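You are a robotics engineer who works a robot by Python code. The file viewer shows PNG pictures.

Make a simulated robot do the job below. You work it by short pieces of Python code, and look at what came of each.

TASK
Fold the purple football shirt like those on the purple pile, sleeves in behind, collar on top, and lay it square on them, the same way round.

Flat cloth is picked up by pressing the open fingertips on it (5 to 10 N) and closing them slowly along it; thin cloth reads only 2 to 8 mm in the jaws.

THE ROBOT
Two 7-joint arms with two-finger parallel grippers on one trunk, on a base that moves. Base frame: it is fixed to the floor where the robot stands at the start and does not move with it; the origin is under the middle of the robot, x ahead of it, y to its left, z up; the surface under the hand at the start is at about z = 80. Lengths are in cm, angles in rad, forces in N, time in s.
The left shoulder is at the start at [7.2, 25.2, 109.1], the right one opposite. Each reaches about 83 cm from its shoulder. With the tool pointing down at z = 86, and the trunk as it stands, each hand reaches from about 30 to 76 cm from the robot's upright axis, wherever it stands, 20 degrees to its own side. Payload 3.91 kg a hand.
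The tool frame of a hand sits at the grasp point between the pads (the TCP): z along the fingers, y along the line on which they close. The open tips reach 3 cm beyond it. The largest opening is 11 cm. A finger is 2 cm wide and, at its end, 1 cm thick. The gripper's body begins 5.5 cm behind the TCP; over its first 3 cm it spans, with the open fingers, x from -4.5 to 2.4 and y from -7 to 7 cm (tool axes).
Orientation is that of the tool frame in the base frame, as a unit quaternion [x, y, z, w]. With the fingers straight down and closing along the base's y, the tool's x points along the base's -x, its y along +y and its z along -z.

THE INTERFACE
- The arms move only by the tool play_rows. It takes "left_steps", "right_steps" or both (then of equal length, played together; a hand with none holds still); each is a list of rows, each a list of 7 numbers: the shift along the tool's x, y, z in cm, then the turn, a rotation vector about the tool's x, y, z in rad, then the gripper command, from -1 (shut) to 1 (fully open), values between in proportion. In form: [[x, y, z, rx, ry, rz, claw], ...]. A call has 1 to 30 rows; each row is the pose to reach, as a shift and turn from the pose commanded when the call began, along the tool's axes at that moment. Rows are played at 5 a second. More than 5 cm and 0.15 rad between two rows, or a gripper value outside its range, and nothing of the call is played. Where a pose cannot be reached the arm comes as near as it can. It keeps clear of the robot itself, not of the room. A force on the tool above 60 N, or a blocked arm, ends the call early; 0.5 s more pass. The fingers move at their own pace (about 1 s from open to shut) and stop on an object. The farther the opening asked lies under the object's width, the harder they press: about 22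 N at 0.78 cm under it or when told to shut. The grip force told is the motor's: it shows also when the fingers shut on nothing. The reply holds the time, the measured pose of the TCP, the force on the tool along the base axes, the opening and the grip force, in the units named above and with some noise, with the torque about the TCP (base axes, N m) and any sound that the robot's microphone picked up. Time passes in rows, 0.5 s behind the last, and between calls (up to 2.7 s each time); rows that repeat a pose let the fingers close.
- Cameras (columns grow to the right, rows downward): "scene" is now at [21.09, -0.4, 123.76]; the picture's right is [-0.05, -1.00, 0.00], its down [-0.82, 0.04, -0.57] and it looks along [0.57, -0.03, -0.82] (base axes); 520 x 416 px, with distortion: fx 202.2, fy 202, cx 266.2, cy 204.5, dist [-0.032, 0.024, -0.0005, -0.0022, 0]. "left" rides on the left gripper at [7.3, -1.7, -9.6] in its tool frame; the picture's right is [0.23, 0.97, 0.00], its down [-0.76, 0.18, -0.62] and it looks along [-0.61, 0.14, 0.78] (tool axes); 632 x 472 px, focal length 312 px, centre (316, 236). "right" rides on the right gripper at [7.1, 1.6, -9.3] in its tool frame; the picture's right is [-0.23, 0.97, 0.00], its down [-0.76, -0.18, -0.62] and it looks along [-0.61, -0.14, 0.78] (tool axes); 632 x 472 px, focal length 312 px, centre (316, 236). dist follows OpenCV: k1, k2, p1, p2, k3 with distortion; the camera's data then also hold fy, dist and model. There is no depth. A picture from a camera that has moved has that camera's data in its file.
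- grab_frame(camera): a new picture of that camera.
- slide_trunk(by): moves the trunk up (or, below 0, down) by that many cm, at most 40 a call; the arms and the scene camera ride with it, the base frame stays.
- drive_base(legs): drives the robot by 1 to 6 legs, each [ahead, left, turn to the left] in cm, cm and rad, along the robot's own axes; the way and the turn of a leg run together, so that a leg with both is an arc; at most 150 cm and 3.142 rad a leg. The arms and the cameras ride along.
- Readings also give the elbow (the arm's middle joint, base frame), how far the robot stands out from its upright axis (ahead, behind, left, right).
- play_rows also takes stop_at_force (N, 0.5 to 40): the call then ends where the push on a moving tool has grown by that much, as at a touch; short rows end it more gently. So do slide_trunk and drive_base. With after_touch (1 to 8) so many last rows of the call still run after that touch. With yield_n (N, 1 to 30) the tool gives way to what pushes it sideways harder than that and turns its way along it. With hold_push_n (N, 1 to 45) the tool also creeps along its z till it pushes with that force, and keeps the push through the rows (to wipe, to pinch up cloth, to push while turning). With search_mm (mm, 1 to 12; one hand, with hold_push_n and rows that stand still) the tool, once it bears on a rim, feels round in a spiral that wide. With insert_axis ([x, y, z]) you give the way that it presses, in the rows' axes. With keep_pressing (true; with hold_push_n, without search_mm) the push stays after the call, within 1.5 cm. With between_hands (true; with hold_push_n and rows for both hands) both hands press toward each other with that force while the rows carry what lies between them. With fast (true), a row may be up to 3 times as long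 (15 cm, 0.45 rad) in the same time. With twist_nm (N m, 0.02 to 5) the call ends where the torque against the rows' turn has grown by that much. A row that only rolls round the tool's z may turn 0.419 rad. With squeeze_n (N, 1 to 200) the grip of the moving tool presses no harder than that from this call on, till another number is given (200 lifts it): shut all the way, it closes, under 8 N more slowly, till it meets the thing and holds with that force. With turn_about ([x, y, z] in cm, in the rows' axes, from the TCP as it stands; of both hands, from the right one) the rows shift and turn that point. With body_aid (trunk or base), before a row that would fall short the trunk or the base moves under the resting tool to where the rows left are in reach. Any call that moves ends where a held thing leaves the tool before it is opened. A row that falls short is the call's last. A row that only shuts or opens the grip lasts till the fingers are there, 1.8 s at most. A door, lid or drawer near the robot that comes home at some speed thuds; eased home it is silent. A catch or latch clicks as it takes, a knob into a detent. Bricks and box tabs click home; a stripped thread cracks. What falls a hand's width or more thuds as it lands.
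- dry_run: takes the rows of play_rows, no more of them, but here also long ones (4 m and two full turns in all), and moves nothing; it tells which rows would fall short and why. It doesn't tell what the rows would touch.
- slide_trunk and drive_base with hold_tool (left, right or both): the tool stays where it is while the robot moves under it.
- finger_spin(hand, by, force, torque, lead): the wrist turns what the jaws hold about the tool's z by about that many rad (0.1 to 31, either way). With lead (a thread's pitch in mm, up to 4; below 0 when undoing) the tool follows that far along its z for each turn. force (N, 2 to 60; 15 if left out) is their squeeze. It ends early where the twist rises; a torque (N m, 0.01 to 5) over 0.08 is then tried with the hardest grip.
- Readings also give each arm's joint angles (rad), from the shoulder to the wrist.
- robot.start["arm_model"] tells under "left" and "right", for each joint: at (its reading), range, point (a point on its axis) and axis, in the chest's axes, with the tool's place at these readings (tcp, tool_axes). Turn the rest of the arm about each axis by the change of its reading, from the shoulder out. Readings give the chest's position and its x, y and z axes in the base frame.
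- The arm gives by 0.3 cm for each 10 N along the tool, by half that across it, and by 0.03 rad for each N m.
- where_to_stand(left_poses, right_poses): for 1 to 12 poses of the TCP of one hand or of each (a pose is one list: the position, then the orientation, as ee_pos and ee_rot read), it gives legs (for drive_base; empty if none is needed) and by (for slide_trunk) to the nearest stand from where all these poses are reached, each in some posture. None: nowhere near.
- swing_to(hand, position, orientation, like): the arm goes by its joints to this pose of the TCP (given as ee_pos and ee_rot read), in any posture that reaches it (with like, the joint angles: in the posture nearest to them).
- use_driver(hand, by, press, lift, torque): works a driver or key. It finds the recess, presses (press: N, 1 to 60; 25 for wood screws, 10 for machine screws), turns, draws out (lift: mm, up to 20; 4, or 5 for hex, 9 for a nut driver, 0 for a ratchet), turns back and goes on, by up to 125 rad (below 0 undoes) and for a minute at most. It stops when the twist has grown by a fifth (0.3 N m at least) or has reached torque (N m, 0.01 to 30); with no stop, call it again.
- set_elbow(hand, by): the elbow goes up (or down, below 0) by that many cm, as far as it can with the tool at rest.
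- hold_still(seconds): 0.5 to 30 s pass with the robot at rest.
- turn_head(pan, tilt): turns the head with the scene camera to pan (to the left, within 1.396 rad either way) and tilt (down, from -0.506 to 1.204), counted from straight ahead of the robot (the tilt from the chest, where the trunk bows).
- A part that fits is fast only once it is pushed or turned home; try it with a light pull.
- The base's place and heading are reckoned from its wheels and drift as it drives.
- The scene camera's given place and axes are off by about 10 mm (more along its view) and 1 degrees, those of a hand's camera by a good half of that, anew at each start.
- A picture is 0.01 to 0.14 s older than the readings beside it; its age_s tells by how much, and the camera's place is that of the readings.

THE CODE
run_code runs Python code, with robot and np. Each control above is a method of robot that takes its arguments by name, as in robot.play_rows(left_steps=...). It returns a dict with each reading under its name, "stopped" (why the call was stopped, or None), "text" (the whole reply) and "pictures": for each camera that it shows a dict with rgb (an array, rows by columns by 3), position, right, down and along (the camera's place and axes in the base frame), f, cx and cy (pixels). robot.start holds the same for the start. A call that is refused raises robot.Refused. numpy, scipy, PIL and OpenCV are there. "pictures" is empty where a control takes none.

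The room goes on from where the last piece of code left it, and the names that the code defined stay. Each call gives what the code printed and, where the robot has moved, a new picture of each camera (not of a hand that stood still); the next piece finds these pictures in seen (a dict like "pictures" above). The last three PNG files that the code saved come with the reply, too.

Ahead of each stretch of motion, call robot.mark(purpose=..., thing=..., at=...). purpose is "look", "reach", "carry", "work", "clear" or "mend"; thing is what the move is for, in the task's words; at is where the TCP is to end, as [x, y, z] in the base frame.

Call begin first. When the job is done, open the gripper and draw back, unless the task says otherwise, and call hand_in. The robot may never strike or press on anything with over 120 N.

Request:
begin()

```text
The code runs in /workdir/runs/start0.
t: 0.0
left_ee_pos: [46.61, 17.1, 103.4]
left_ee_rot: [0.002, 1.0, -0.001, -0.001]
left_contact_force: [0.0, 0.0, 0.0]
left_moment: [0.0, 0.0, 0.0]
left_finger_gap: 11.0
left_gripper_force: 0.1
left_joint angles: [2.421, 0.705, -1.564, 1.89, 1.873, -1.695, 1.203]
left_elbow: [33.09, 44.49, 117.69]
right_ee_pos: [40.27, -16.28, 112.95]
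right_ee_rot: [0.003, 1.0, 0.001, -0.004]
right_contact_force: [0.0, 0.0, 0.0]
right_moment: [0.0, 0.0, 0.0]
right_finger_gap: 11.0
right_gripper_force: 0.2
right_joint angles: [2.705, 0.7, -1.573, 1.937, -0.986, 1.756, -1.843]
right_elbow: [29.79, -44.41, 124.69]
trunk travel left (down, up): [-35.5, 15.9]
robot x, y, heading: [0.17, 0.18, -0.003]
stands out: [52.0, 30.0, 51.0, 51.0]
chest position: [5.5, -0.0, 110.11]
chest axes: [[0.8625, 0.0, -0.506], [0.0, 1.0, 0.0], [0.506, 0.0, 0.8625]]
head pan, tilt: [-0.049, 0.962]
at 0 s; pictures: scene, right, left
```

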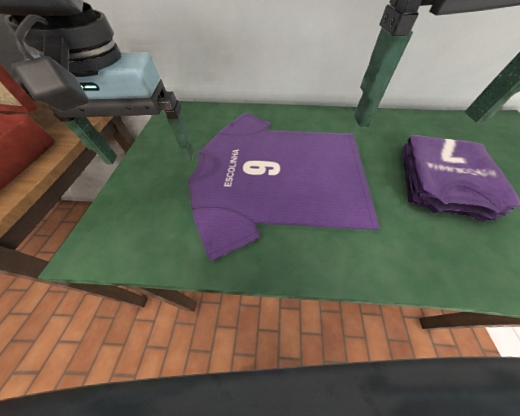

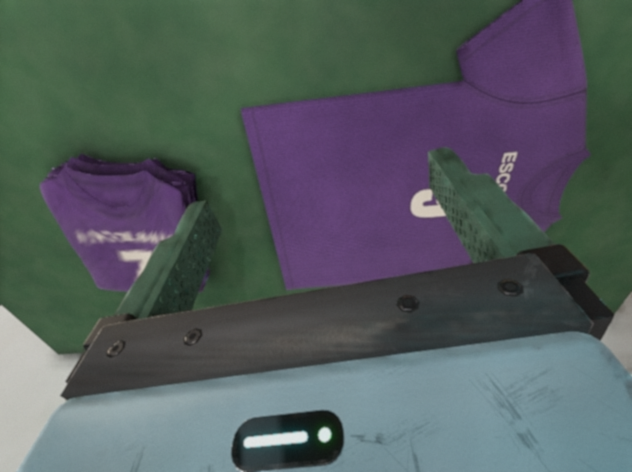

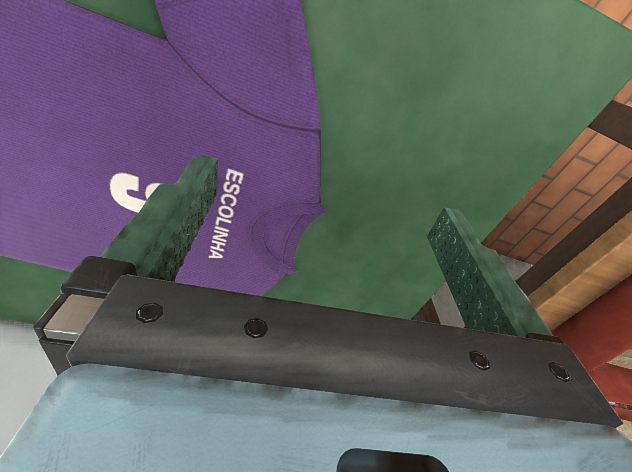

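```python
import numpy as np, cv2, json
from PIL import Image
print(robot.start.keys())
P=robot.start['pictures']
for k,v in P.items():
    print(k,{a:(b if a!='rgb' else b.shape) for a,b in v.items()})
print(robot.start['arm_model'])
s=P['scene']['rgb']
Image.fromarray(s).resize((1560,1248),Image.LANCZOS).save('s.png')
Image.fromarray(s[110:240,380:520]).resize((1120,1040),Image.LANCZOS).save('pile.png')
Image.fromarray(P['right']['rgb']).resize((1264,944),Image.LANCZOS).save('r.png')
```

```text
dict_keys(['stopped', 'text', 't', 'left_ee_pos', 'left_ee_rot', 'left_contact_force', 'left_moment', 'left_finger_gap', 'left_gripper_force', 'left_joint angles', 'left_elbow', 'right_ee_pos', 'right_ee_rot', 'right_contact_force', 'right_moment', 'right_finger_gap', 'right_gripper_force', 'right_joint angles', 'right_elbow', 'trunk travel left (down, up)', 'robot x, y, heading', 'stands out', 'chest position', 'chest axes', 'head pan, tilt', 'pictures', 'arm_model'])
scene {'position': array([ 21.09,  -0.4 , 123.76]), 'right': array([-0.0494, -0.9988,  0.    ]), 'down': array([-0.8196,  0.0406, -0.5715]), 'along': array([ 0.5708, -0.0282, -0.8206]), 'f': 202.2, 'cx': 266.2, 'cy': 204.5, 'fy': 202.0, 'dist': array([-0.032 ,  0.024 , -0.0005, -0.0022,  0.    ]), 'model': 'radial', 'age_s': 0.035, 'rgb': (416, 520, 3)}
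right {'position': array([ 33.34, -14.62, 122.22]), 'right': array([ 0.2304,  0.9731, -0.001 ]), 'down': array([ 0.7659, -0.1808,  0.617 ]), 'along': array([ 0.6001, -0.1429, -0.787 ]), 'f': 312.0, 'cx': 316.0, 'cy': 236.0, 'age_s': 0.051, 'rgb': (472, 632, 3)}
left {'position': array([ 39.35,  15.44, 113.01]), 'right': array([-0.2258,  0.9741, -0.0026]), 'down': array([0.7632, 0.1785, 0.6211]), 'along': array([ 0.6055,  0.1382, -0.7838]), 'f': 312.0, 'cx': 316.0, 'cy': 236.0, 'age_s': 0.031, 'rgb': (472, 632, 3)}
{'left': {'at': [2.42112, 0.70476, -1.56312, 1.89072, 1.87344, -1.69489, 1.20236], 'range': [[-1.15192, 2.96706], [-0.40143, 2.56563], [-2.56563, 2.56563], [0.03491, 2.51327], [-2.86234, 2.86234], [-2.00713, 2.00713], [-3.00197, 3.00197]], 'point': [[2.0, 18.2, 0.0], [2.0, 25.2, 0.0], [7.02, 31.67, 5.72], [19.99, 44.47, 20.53], [24.2, 36.49, 25.44], [29.26, 17.13, 31.43], [32.03, 17.12, 26.69]], 'axis': [[0.0, -1.0, 0.0], [-0.7515, 0.0, 0.6597], [-0.5026, -0.6478, -0.5725], [0.7548, -0.0058, -0.656], [-0.2421, 0.9269, -0.2868], [-0.8069, -0.3565, -0.4709], [-0.5047, 0.0018, 0.8633]], 'slides': [False, False, False, False, False, False, False], 'tcp': [38.85, 17.09, 15.03], 'tool_axes': [[-0.8633, 0.0039, -0.5047], [0.0043, 1.0, 0.0005], [0.5047, -0.0018, -0.8633]]}, 'right': {'at': [2.70578, 0.70058, -1.57237, 1.93766, -0.98541, 1.7565, -1.84237], 'range': [[-1.15192, 2.96706], [-0.40143, 2.56563], [-2.56563, 2.56563], [0.03491, 2.51327], [-2.86234, 2.86234], [-2.00713, 2.00713], [-3.00197, 3.00197]], 'point': [[2.0, -18.2, 0.0], [2.0, -25.2, 0.0], [5.22, -31.64, 6.92], [13.56, -44.36, 24.82], [16.13, -36.05, 30.3], [19.05, -16.31, 36.48], [21.8, -16.3, 31.72]], 'axis': [[0.0, -1.0, 0.0], [0.9065, 0.0, -0.4222], [0.3228, -0.6446, 0.693], [-0.9061, 0.0012, 0.4231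], [0.1396, 0.9449, 0.2962], [-0.8336, 0.2736, -0.4799], [0.4996, 0.0024, -0.8663]], 'slides': [False, False, False, False, False, False, False], 'tcp': [28.54, -16.27, 20.02], 'tool_axes': [[-0.8663, 0.0055, -0.4995], [0.0036, 1.0, 0.0049], [0.4996, 0.0024, -0.8663]]}}
at 0 s; pictures: s.png, pile.png, r.png
```

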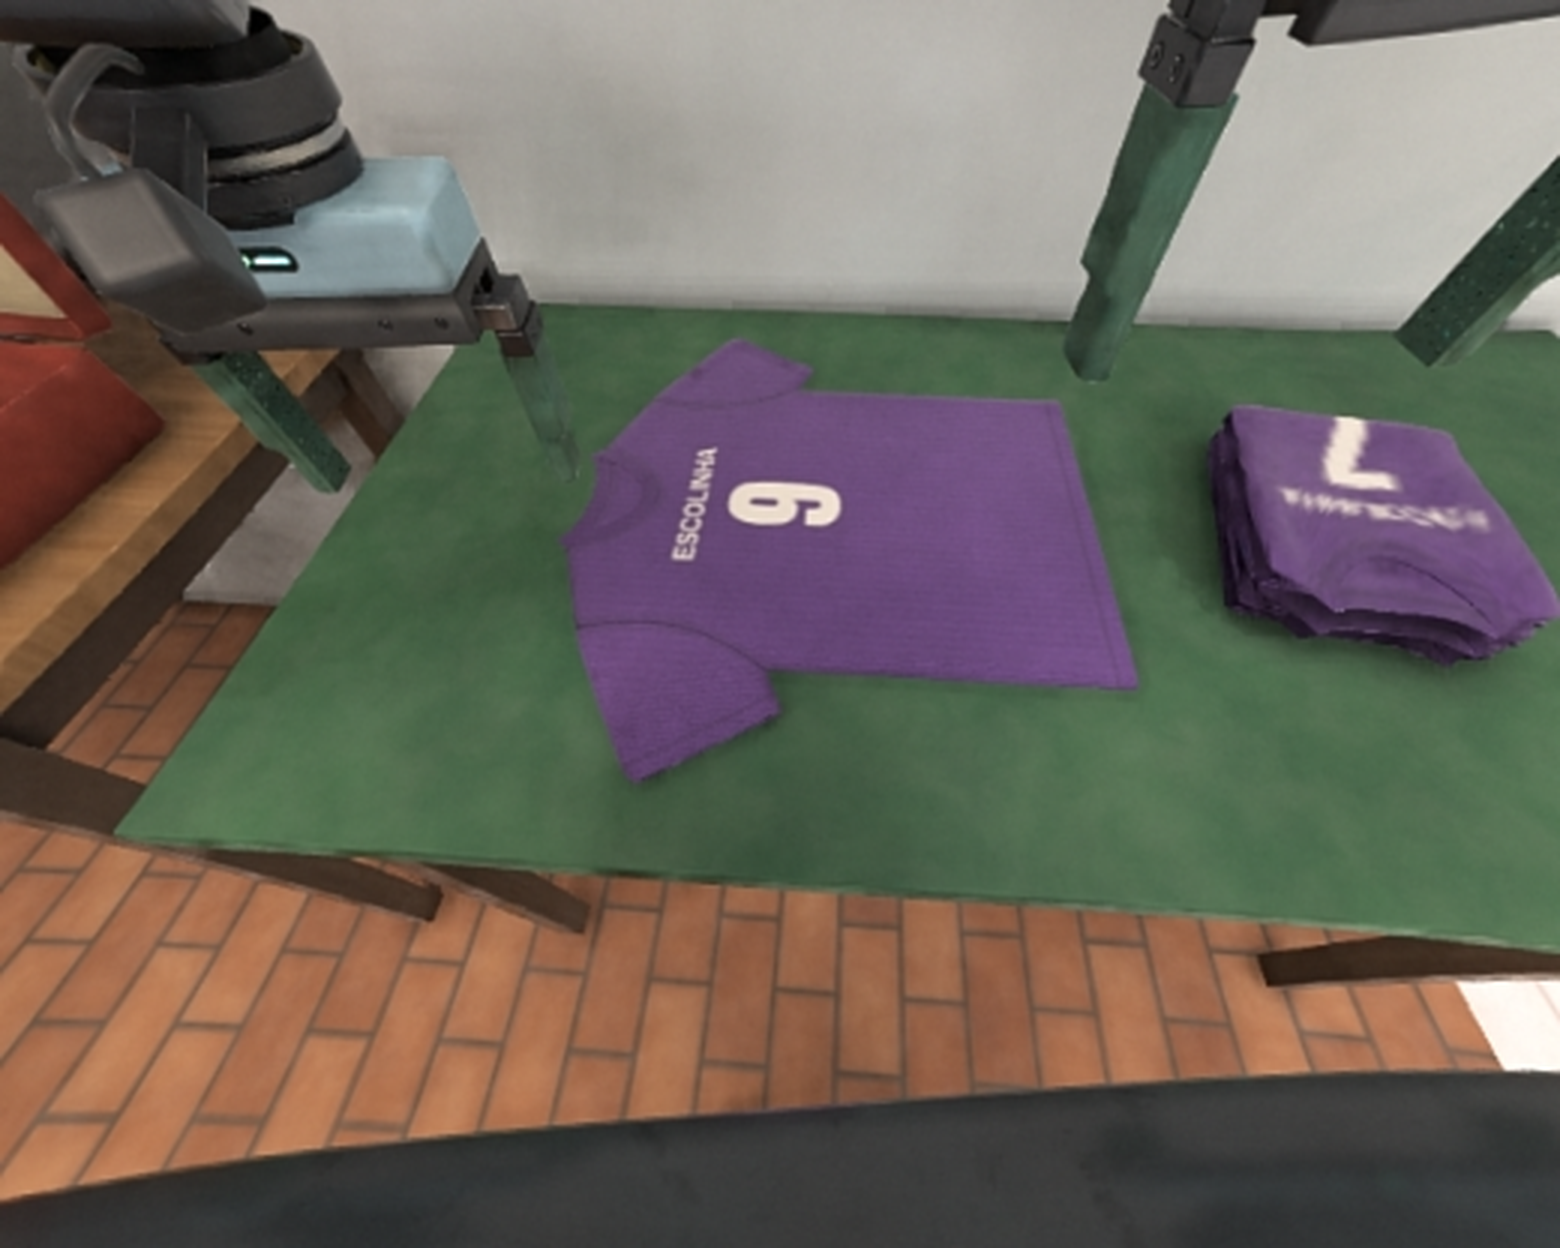

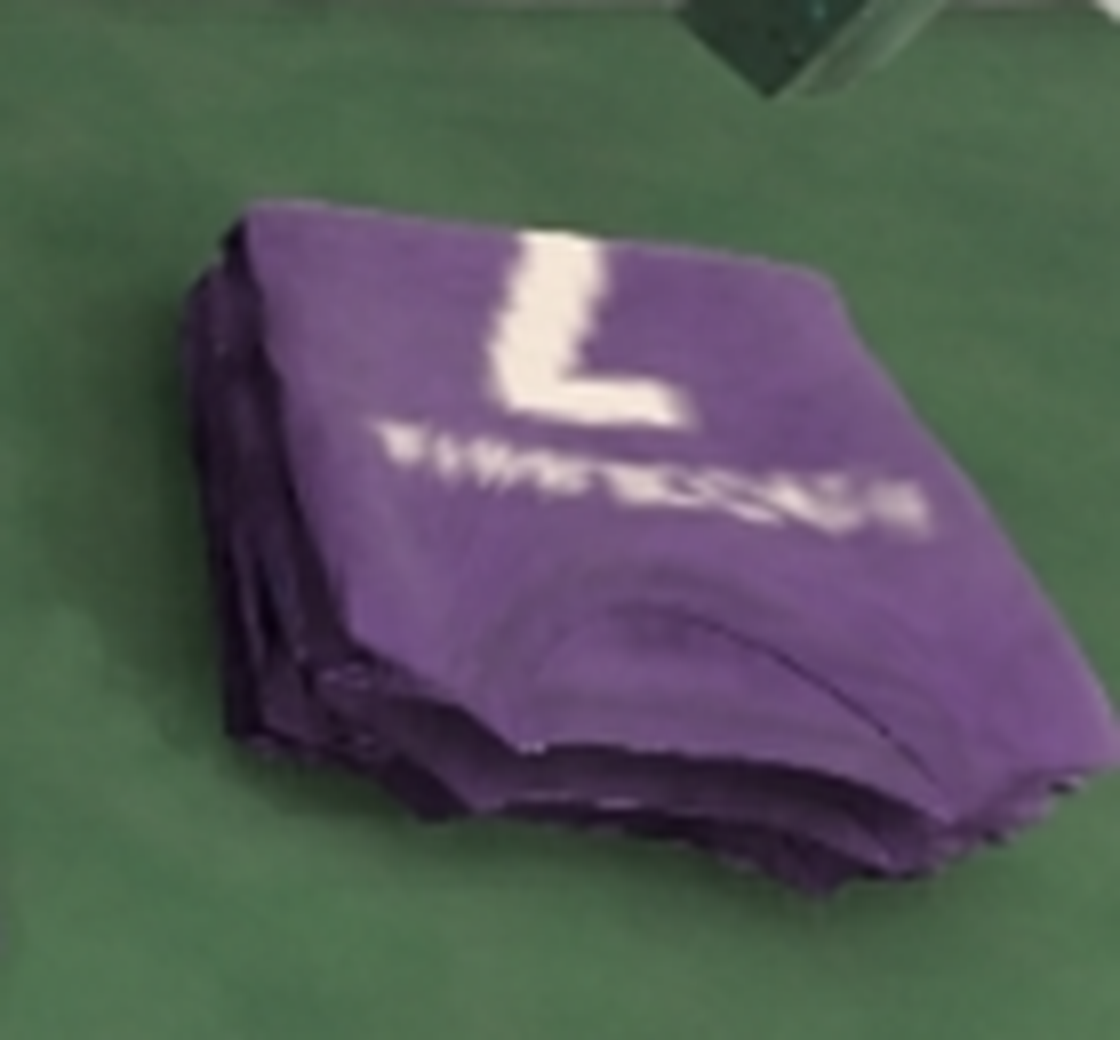

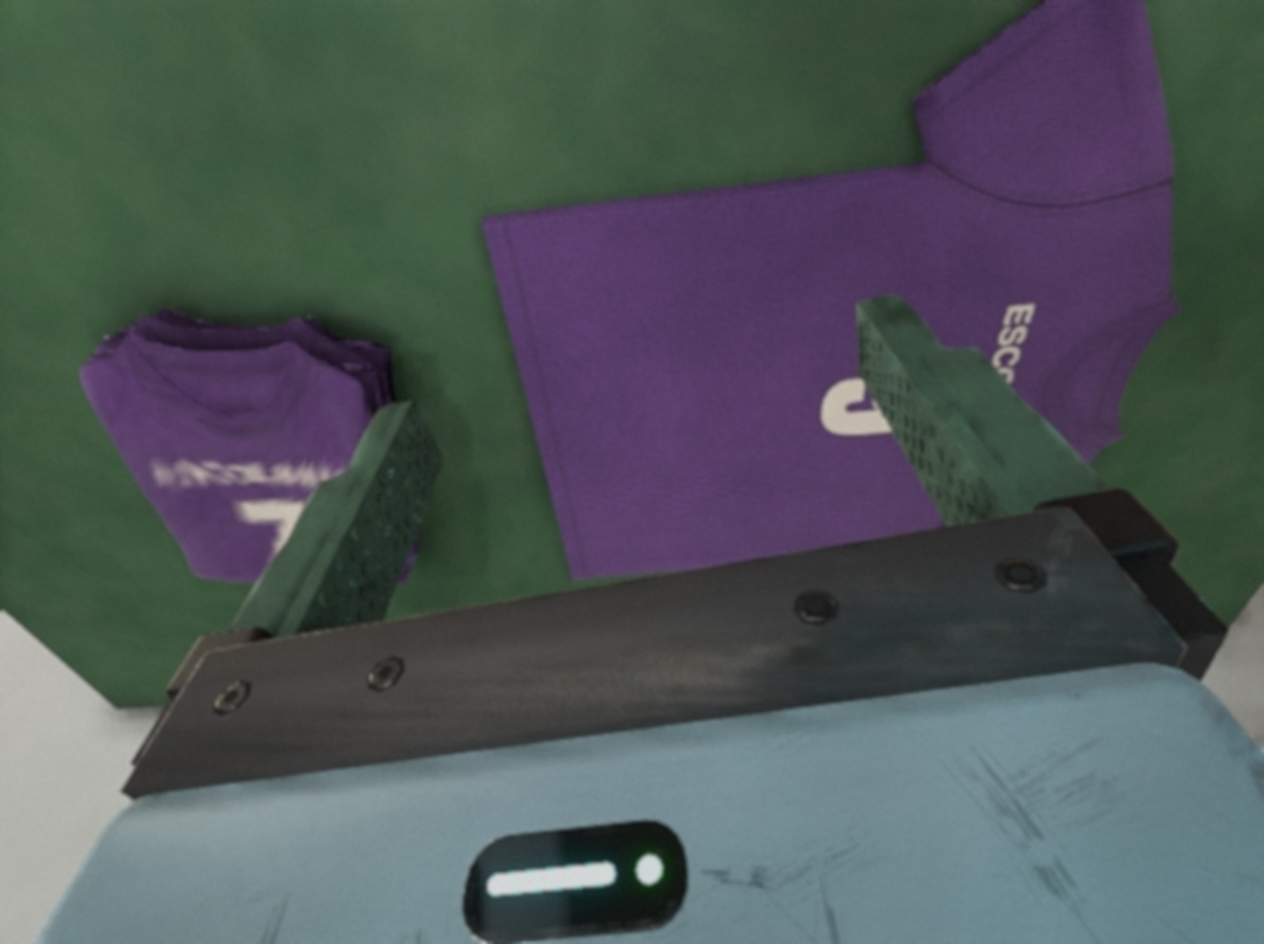

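```python
from scipy.spatial.transform import Rotation as Rot
def camR(c):
    R=np.stack([c['right'],c['down'],c['along']],1)
    u,_,vt=np.linalg.svd(R); return u@vt
def camK(c): return np.array([[c['f'],0,c['cx']],[0,c.get('fy',c['f']),c['cy']],[0,0,1.]])
def camD(c): return np.array(c.get('dist',np.zeros(5)),float)
def ray(c,u,v):
    p=cv2.undistortPoints(np.array([[[u,v]]],float),camK(c),camD(c))[0,0]
    d=camR(c)@np.array([p[0],p[1],1.]); return d/np.linalg.norm(d)
def hit(c,u,v,z=80):
    d=ray(c,u,v); o=np.array(c['position']); return o+d*(z-o[2])/d[2]
def proj(c,pts):
    pts=np.atleast_2d(np.array(pts,float))
    q=(pts-c['position'])@camR(c)
    x=q[:,0]/q[:,2]; y=q[:,1]/q[:,2]; k=camD(c); r2=x*x+y*y
    f=1+k[0]*r2+k[1]*r2*r2+k[4]*r2**3
    xd=x*f+2*k[2]*x*y+k[3]*(r2+2*x*x); yd=y*f+k[2]*(r2+2*y*y)+2*k[3]*x*y
    K=camK(c); o=np.stack([K[0,0]*xd+K[0,2],K[1,1]*yd+K[1,2]],1); o[q[:,2]<=0]=-1e4
    return o
def tri(obs):
    A=np.zeros((3,3));b=np.zeros(3)
    for c,u,v in obs:
        d=ray(c,u,v);M=np.eye(3)-np.outer(d,d);A+=M;b+=M@c['position']
    p=np.linalg.solve(A,b)
    return p,[float(np.linalg.norm(np.cross(p-c['position'],ray(c,u,v)))) for c,u,v in obs]
def ortho(c,z=80,xr=(20,100),yr=(-75,45),s=10,name=None,grid=5,gain=1.0):
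    xs=np.arange(xr[1],xr[0],-1/s); ys=np.arange(yr[1],yr[0],-1/s)
    Y,X=np.meshgrid(ys,xs)
    uv=proj(c,np.stack([X.ravel(),Y.ravel(),np.full(X.size,z)],1)).astype(np.float32)
    im=cv2.remap(c['rgb'],uv[:,0].reshape(X.shape),uv[:,1].reshape(X.shape),cv2.INTER_CUBIC)
    im=np.clip(im*gain,0,255).astype(np.uint8)
    if grid:
        ov=im.copy()
        for x in range(int(np.ceil(xr[0]/grid))*grid,int(xr[1])+1,grid):
            r=int(round((xr[1]-x)*s)); cv2.line(ov,(0,r),(im.shape[1],r),(255,255,255),1); cv2.putText(im,str(x),(2,r-2),0,0.4,(255,255,0),1); cv2.putText(ov,str(x),(2,r-2),0,0.4,(255,255,0),1)
        for y in range(int(np.ceil(yr[0]/grid))*grid,int(yr[1])+1,grid):
            q=int(round((yr[1]-y)*s)); cv2.line(ov,(q,0),(q,im.shape[0]),(255,255,255),1); cv2.putText(im,str(y),(q+2,12),0,0.4,(255,255,0),1); cv2.putText(ov,str(y),(q+2,12),0,0.4,(255,255,0),1)
        im=cv2.addWeighted(im,0.8,ov,0.2,0)
    if name: Image.fromarray(im).save(name)
    return im
S,Rc,Lc=P['scene'],P['right'],P['left']
ortho(S,name='os.png',s=12);ortho(Rc,name='or.png',s=12);ortho(Lc,name='ol.png',s=12)
print('hem near',tri([(S,1137/3,688/3),(Rc,484/2,218/2)]))
print('hem far',tri([(S,1059/3,402/3),(Rc,574/2,578/2)]))
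print('armpit near',tri([(S,768/3,670/3),(Rc,925/2,163/2),(Lc,167,41)]))
print('collar near',tri([(S,562/3,541/3),(Rc,1180/2,310/2),(Lc,326,210)]))
print('pile collar L',tri([(S,380+530/8,110+748/8),(Rc,292/2,342/2)]))
print('pile collar R',tri([(S,380+945/8,110+820/8),(Rc,132/2,335/2)]))
print('pile far R',tri([(S,380+825/8,110+272/8),(Rc,196/2,575/2)]))
```

```text
hem near (array([ 41.32201244, -26.08942379,  84.07668229]), [0.750151995961071, 0.7501519959610838])
hem far (array([ 68.81837885, -27.68500771,  88.29464164]), [0.18777061343118148, 0.18777061343119258])
armpit near (array([46.82628367,  1.62829144, 77.65017835]), [0.7853650033026193, 0.21101157776456192, 0.605621391597305])
collar near (array([62.4014027 , 21.61336184, 77.49579425]), [0.808562491086349, 0.5278629953956392, 0.5017244413223599])
pile collar L (array([ 43.24124262, -37.10359106,  90.87965984]), [1.1329555368788833, 1.1329555368788868])
pile collar R (array([ 41.14503023, -46.62462542,  89.881079  ]), [1.2384691085463118, 1.2384691085463142])
pile far R (array([ 54.37973447, -47.82705565,  96.00373045]), [0.8252888078906231, 0.825288807890636])
at 0 s; pictures: os.png, or.png, ol.png
```

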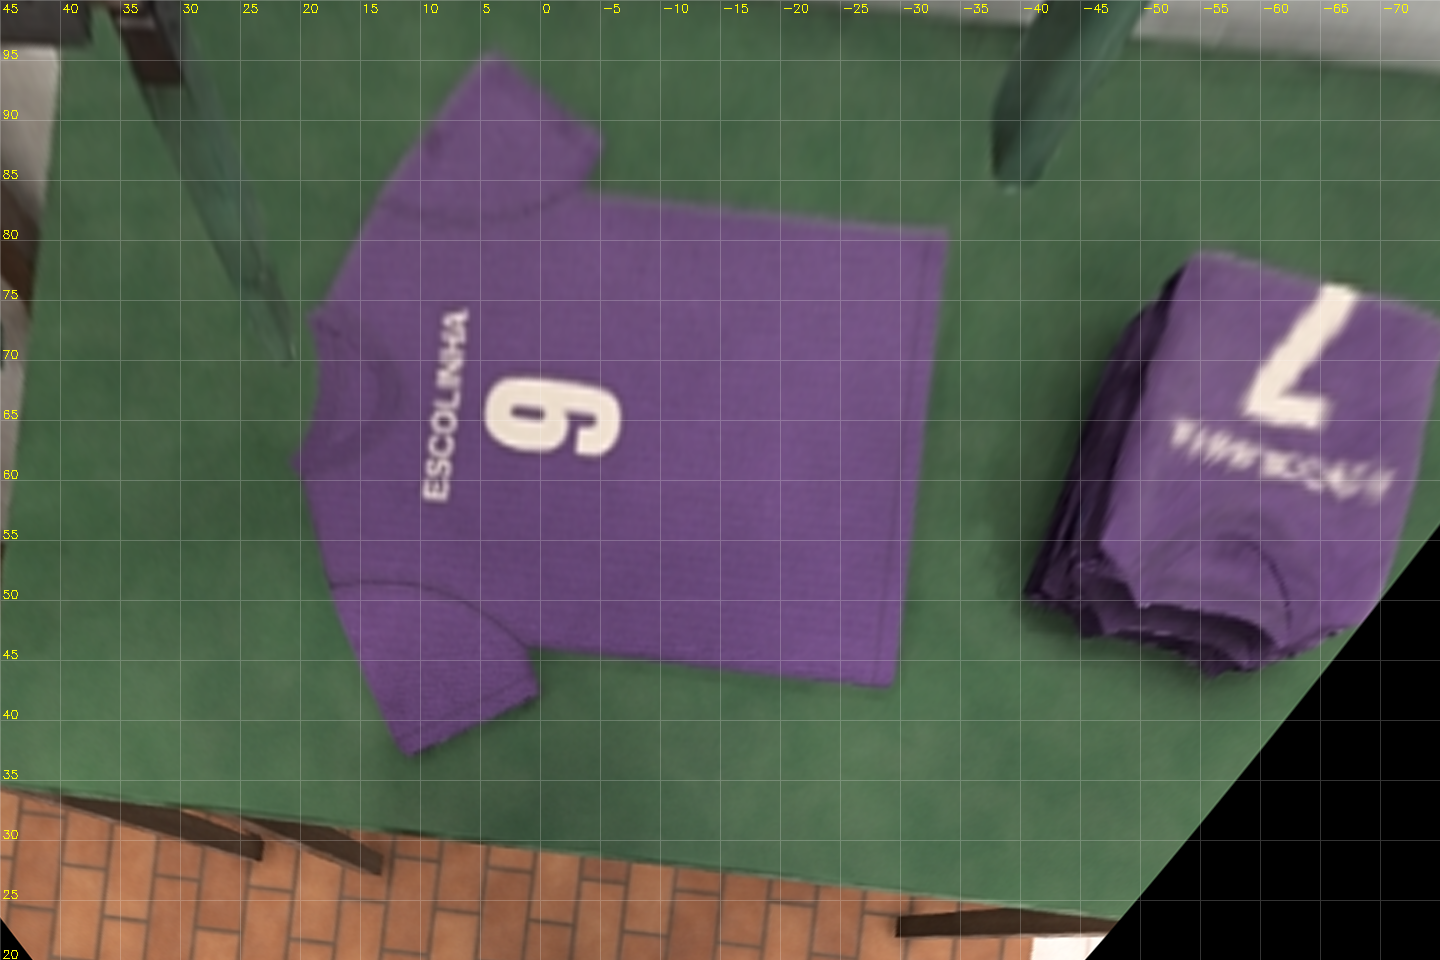

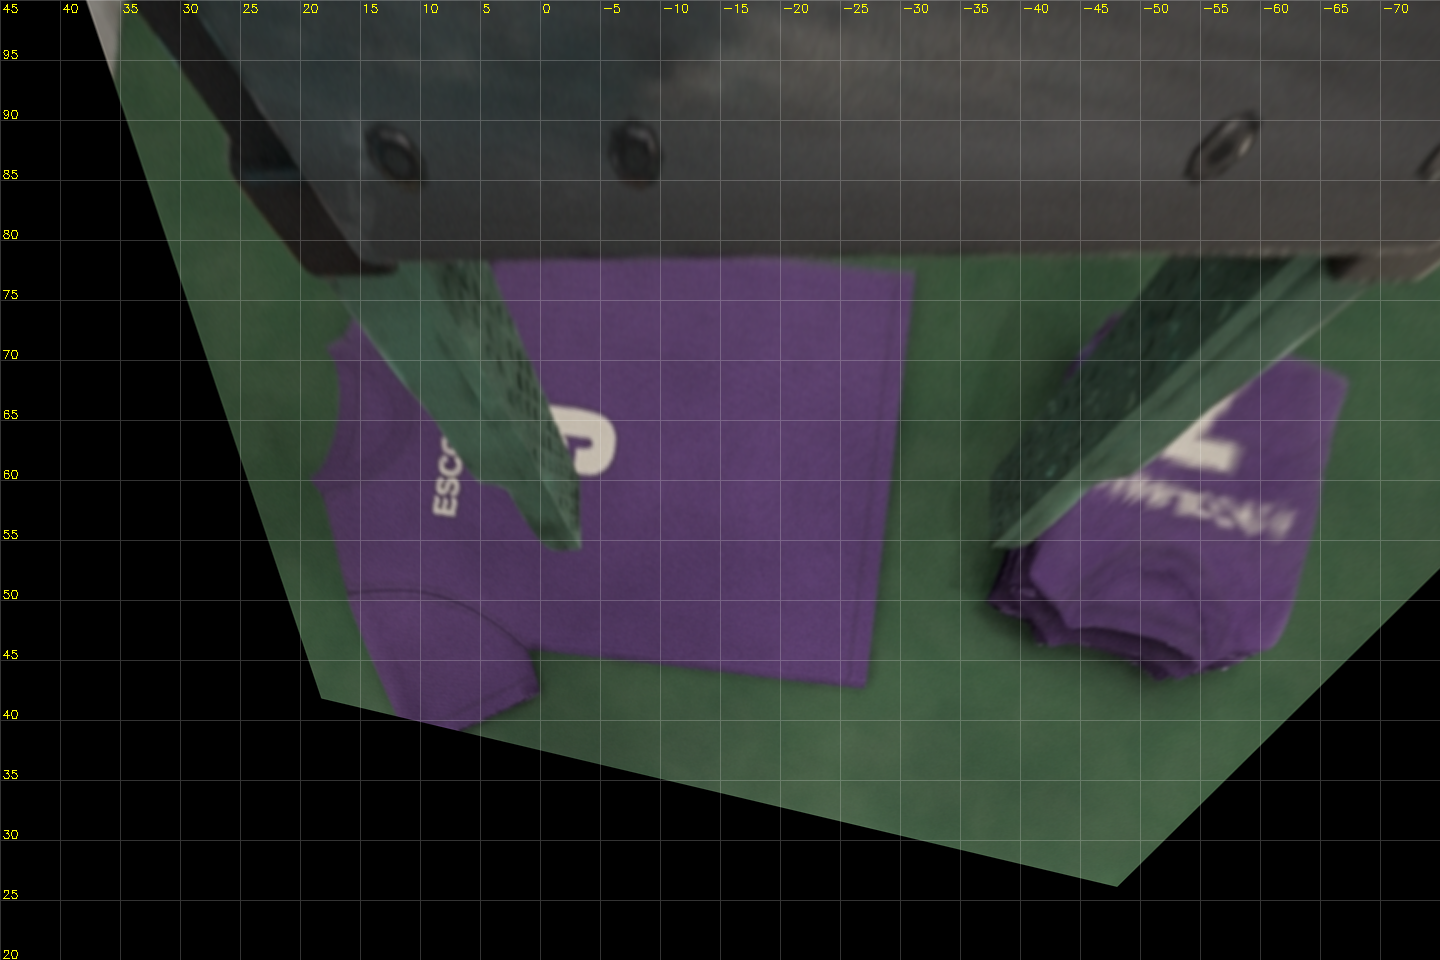

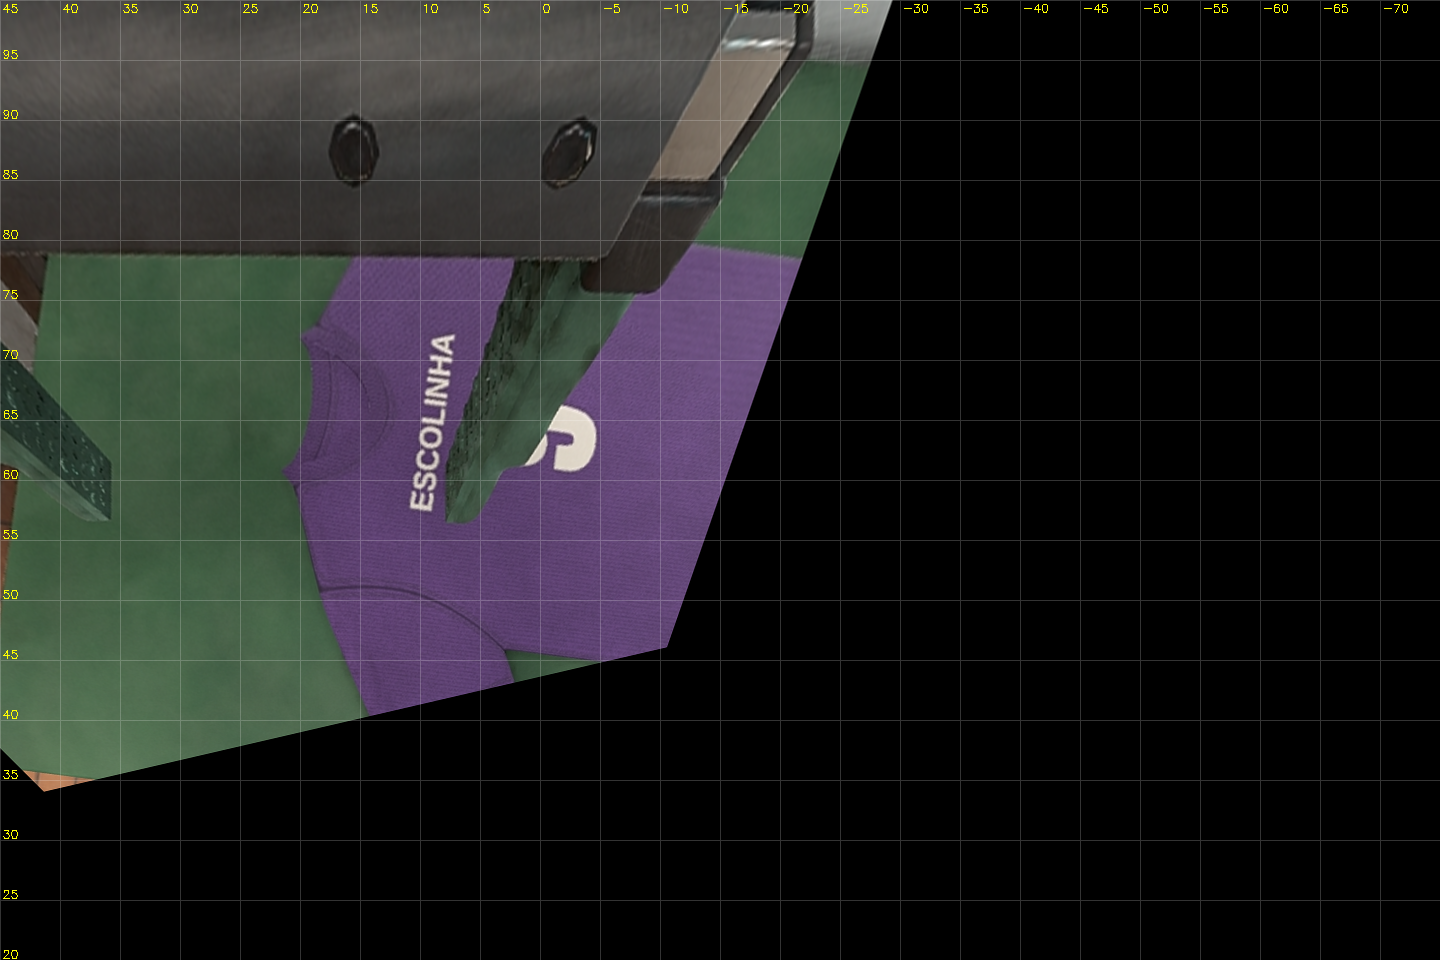

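```python
def crop(c,u0,v0,u1,v1,k,name=None,gain=1.0,ticks=10):
    im=c['rgb'][v0:v1,u0:u1]
    im=cv2.resize(im,None,fx=k,fy=k,interpolation=cv2.INTER_CUBIC)
    im=np.clip(im*gain,0,255).astype(np.uint8)
    if ticks:
        for u in range((u0//ticks+1)*ticks,u1,ticks):
            x=int((u-u0+0.5)*k); cv2.line(im,(x,0),(x,6),(255,255,0),1); 
            if (u//ticks)%2==0: cv2.putText(im,str(u),(x-12,18),0,0.4,(255,255,0),1)
        for v in range((v0//ticks+1)*ticks,v1,ticks):
            y=int((v-v0+0.5)*k); cv2.line(im,(0,y),(6,y),(255,255,0),1)
            if (v//ticks)%2==0: cv2.putText(im,str(v),(8,y+4),0,0.4,(255,255,0),1)
    if name: Image.fromarray(im).save(name)
    return im
crop(Lc,90,0,350,310,4,'a.png',1.3)
crop(Rc,20,130,240,310,6,'b.png',1.8)
crop(S,170,100,400,270,6,'c.png',1.3)
```

```text
at 0 s; pictures: a.png, b.png, c.png
```

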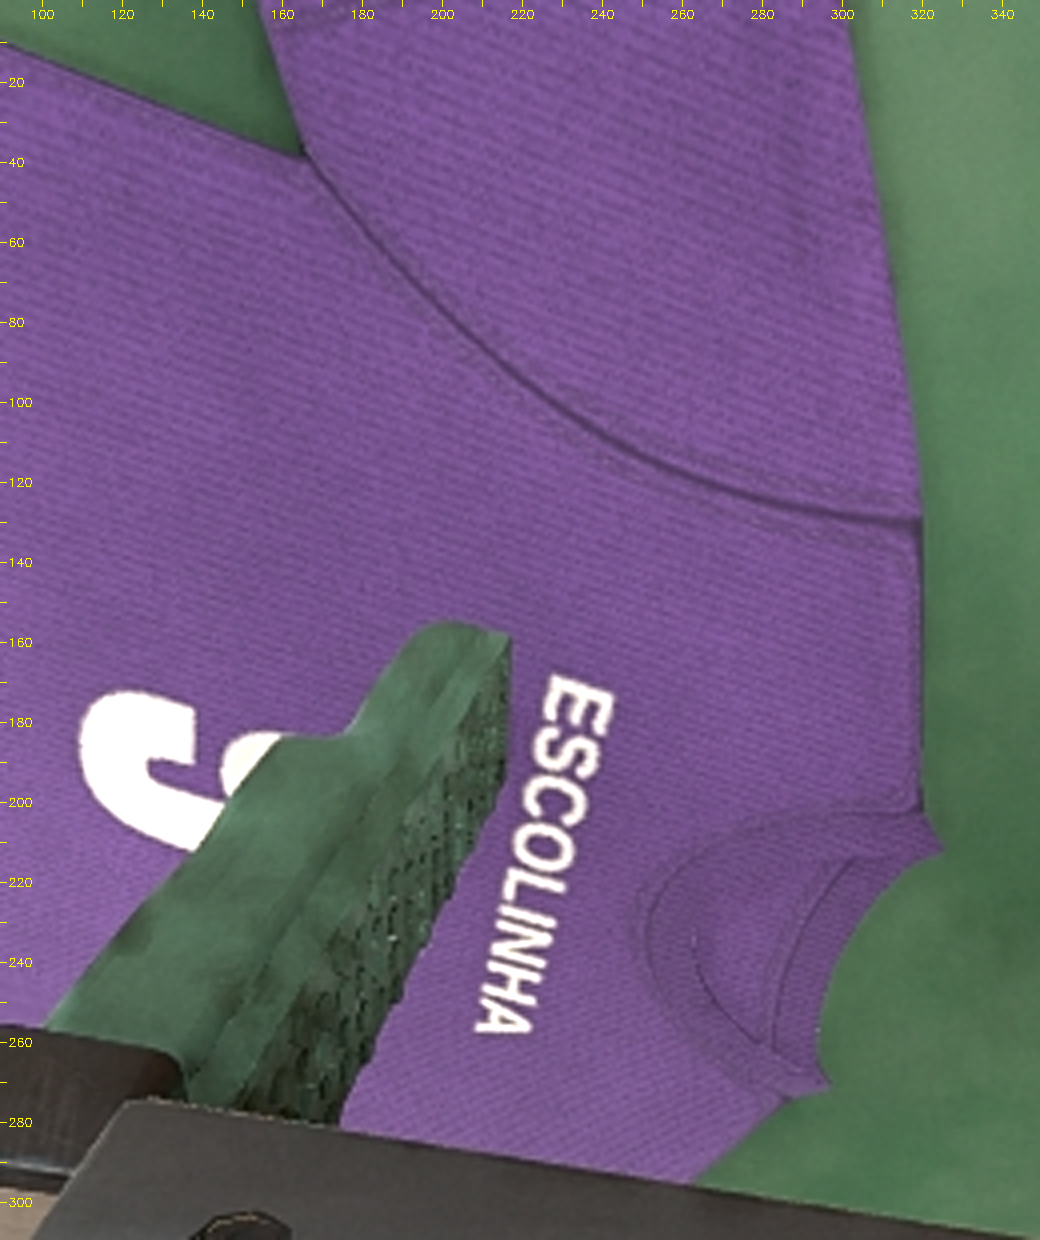

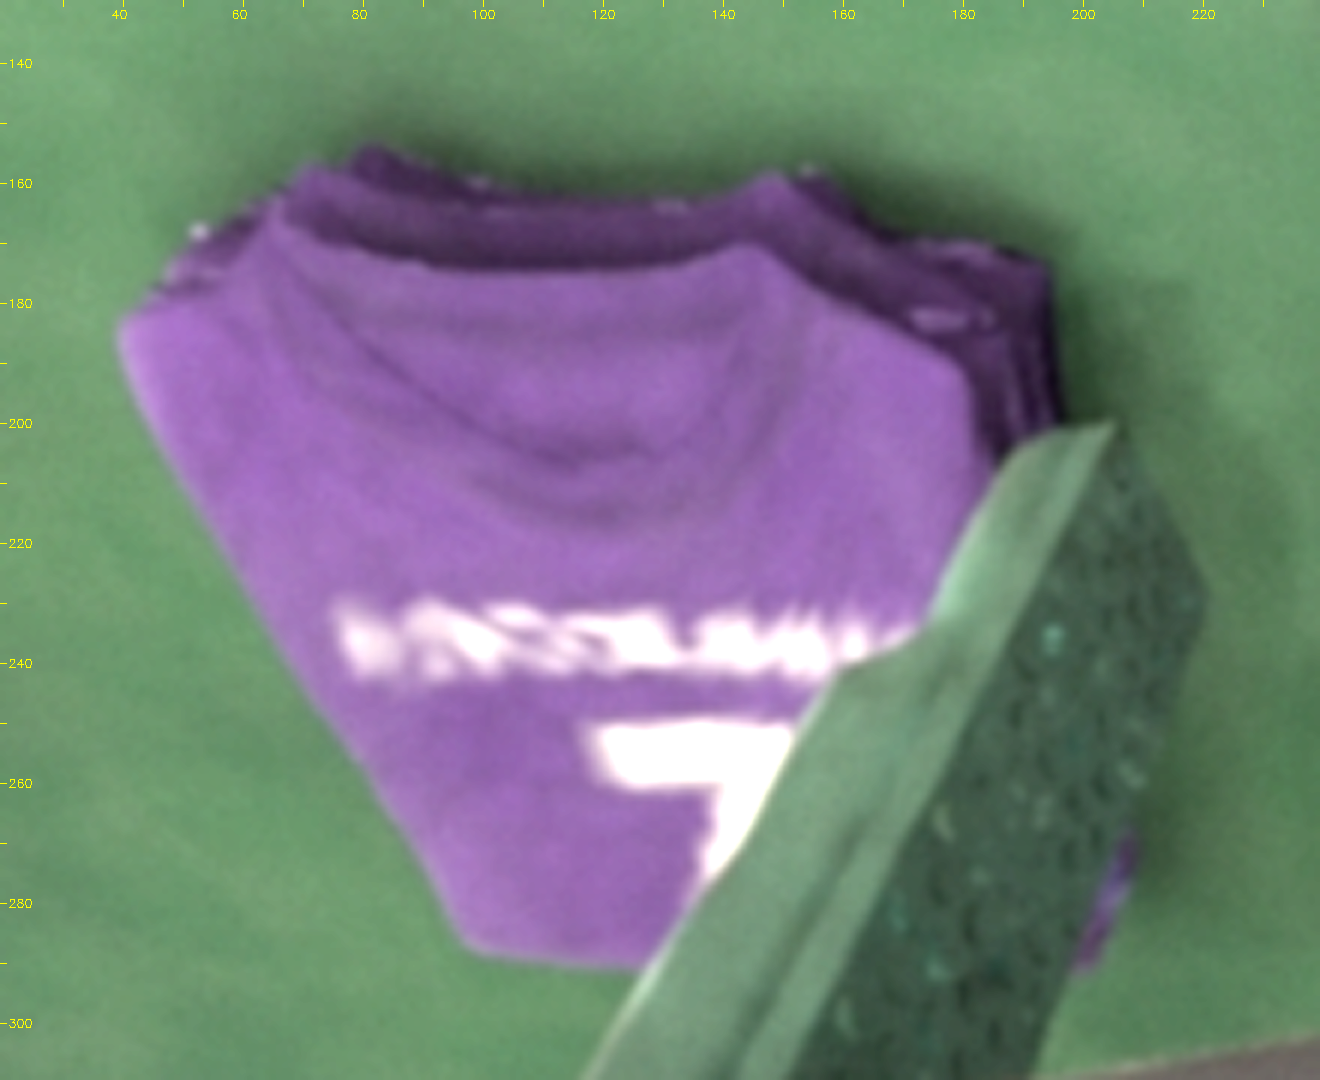

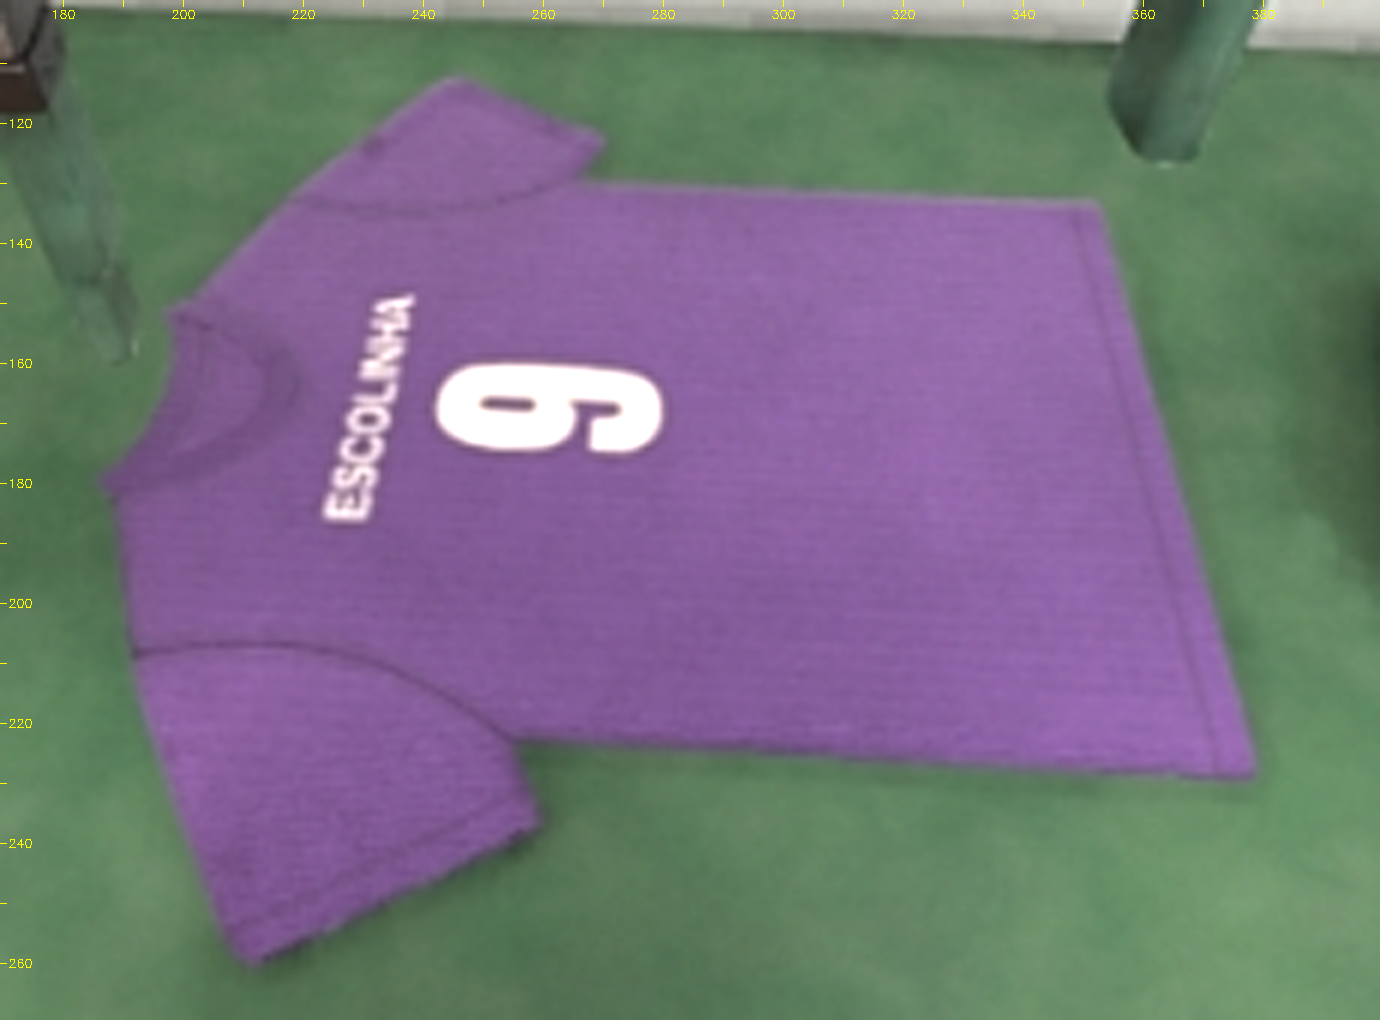

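```python
crop(Rc,390,0,620,240,5,'a.png',1.8)
crop(Rc,220,90,340,300,5,'b.png',1.8)
crop(S,390,120,520,230,9,'c.png',1.4)
```

```text
at 0 s; pictures: a.png, b.png, c.png
```

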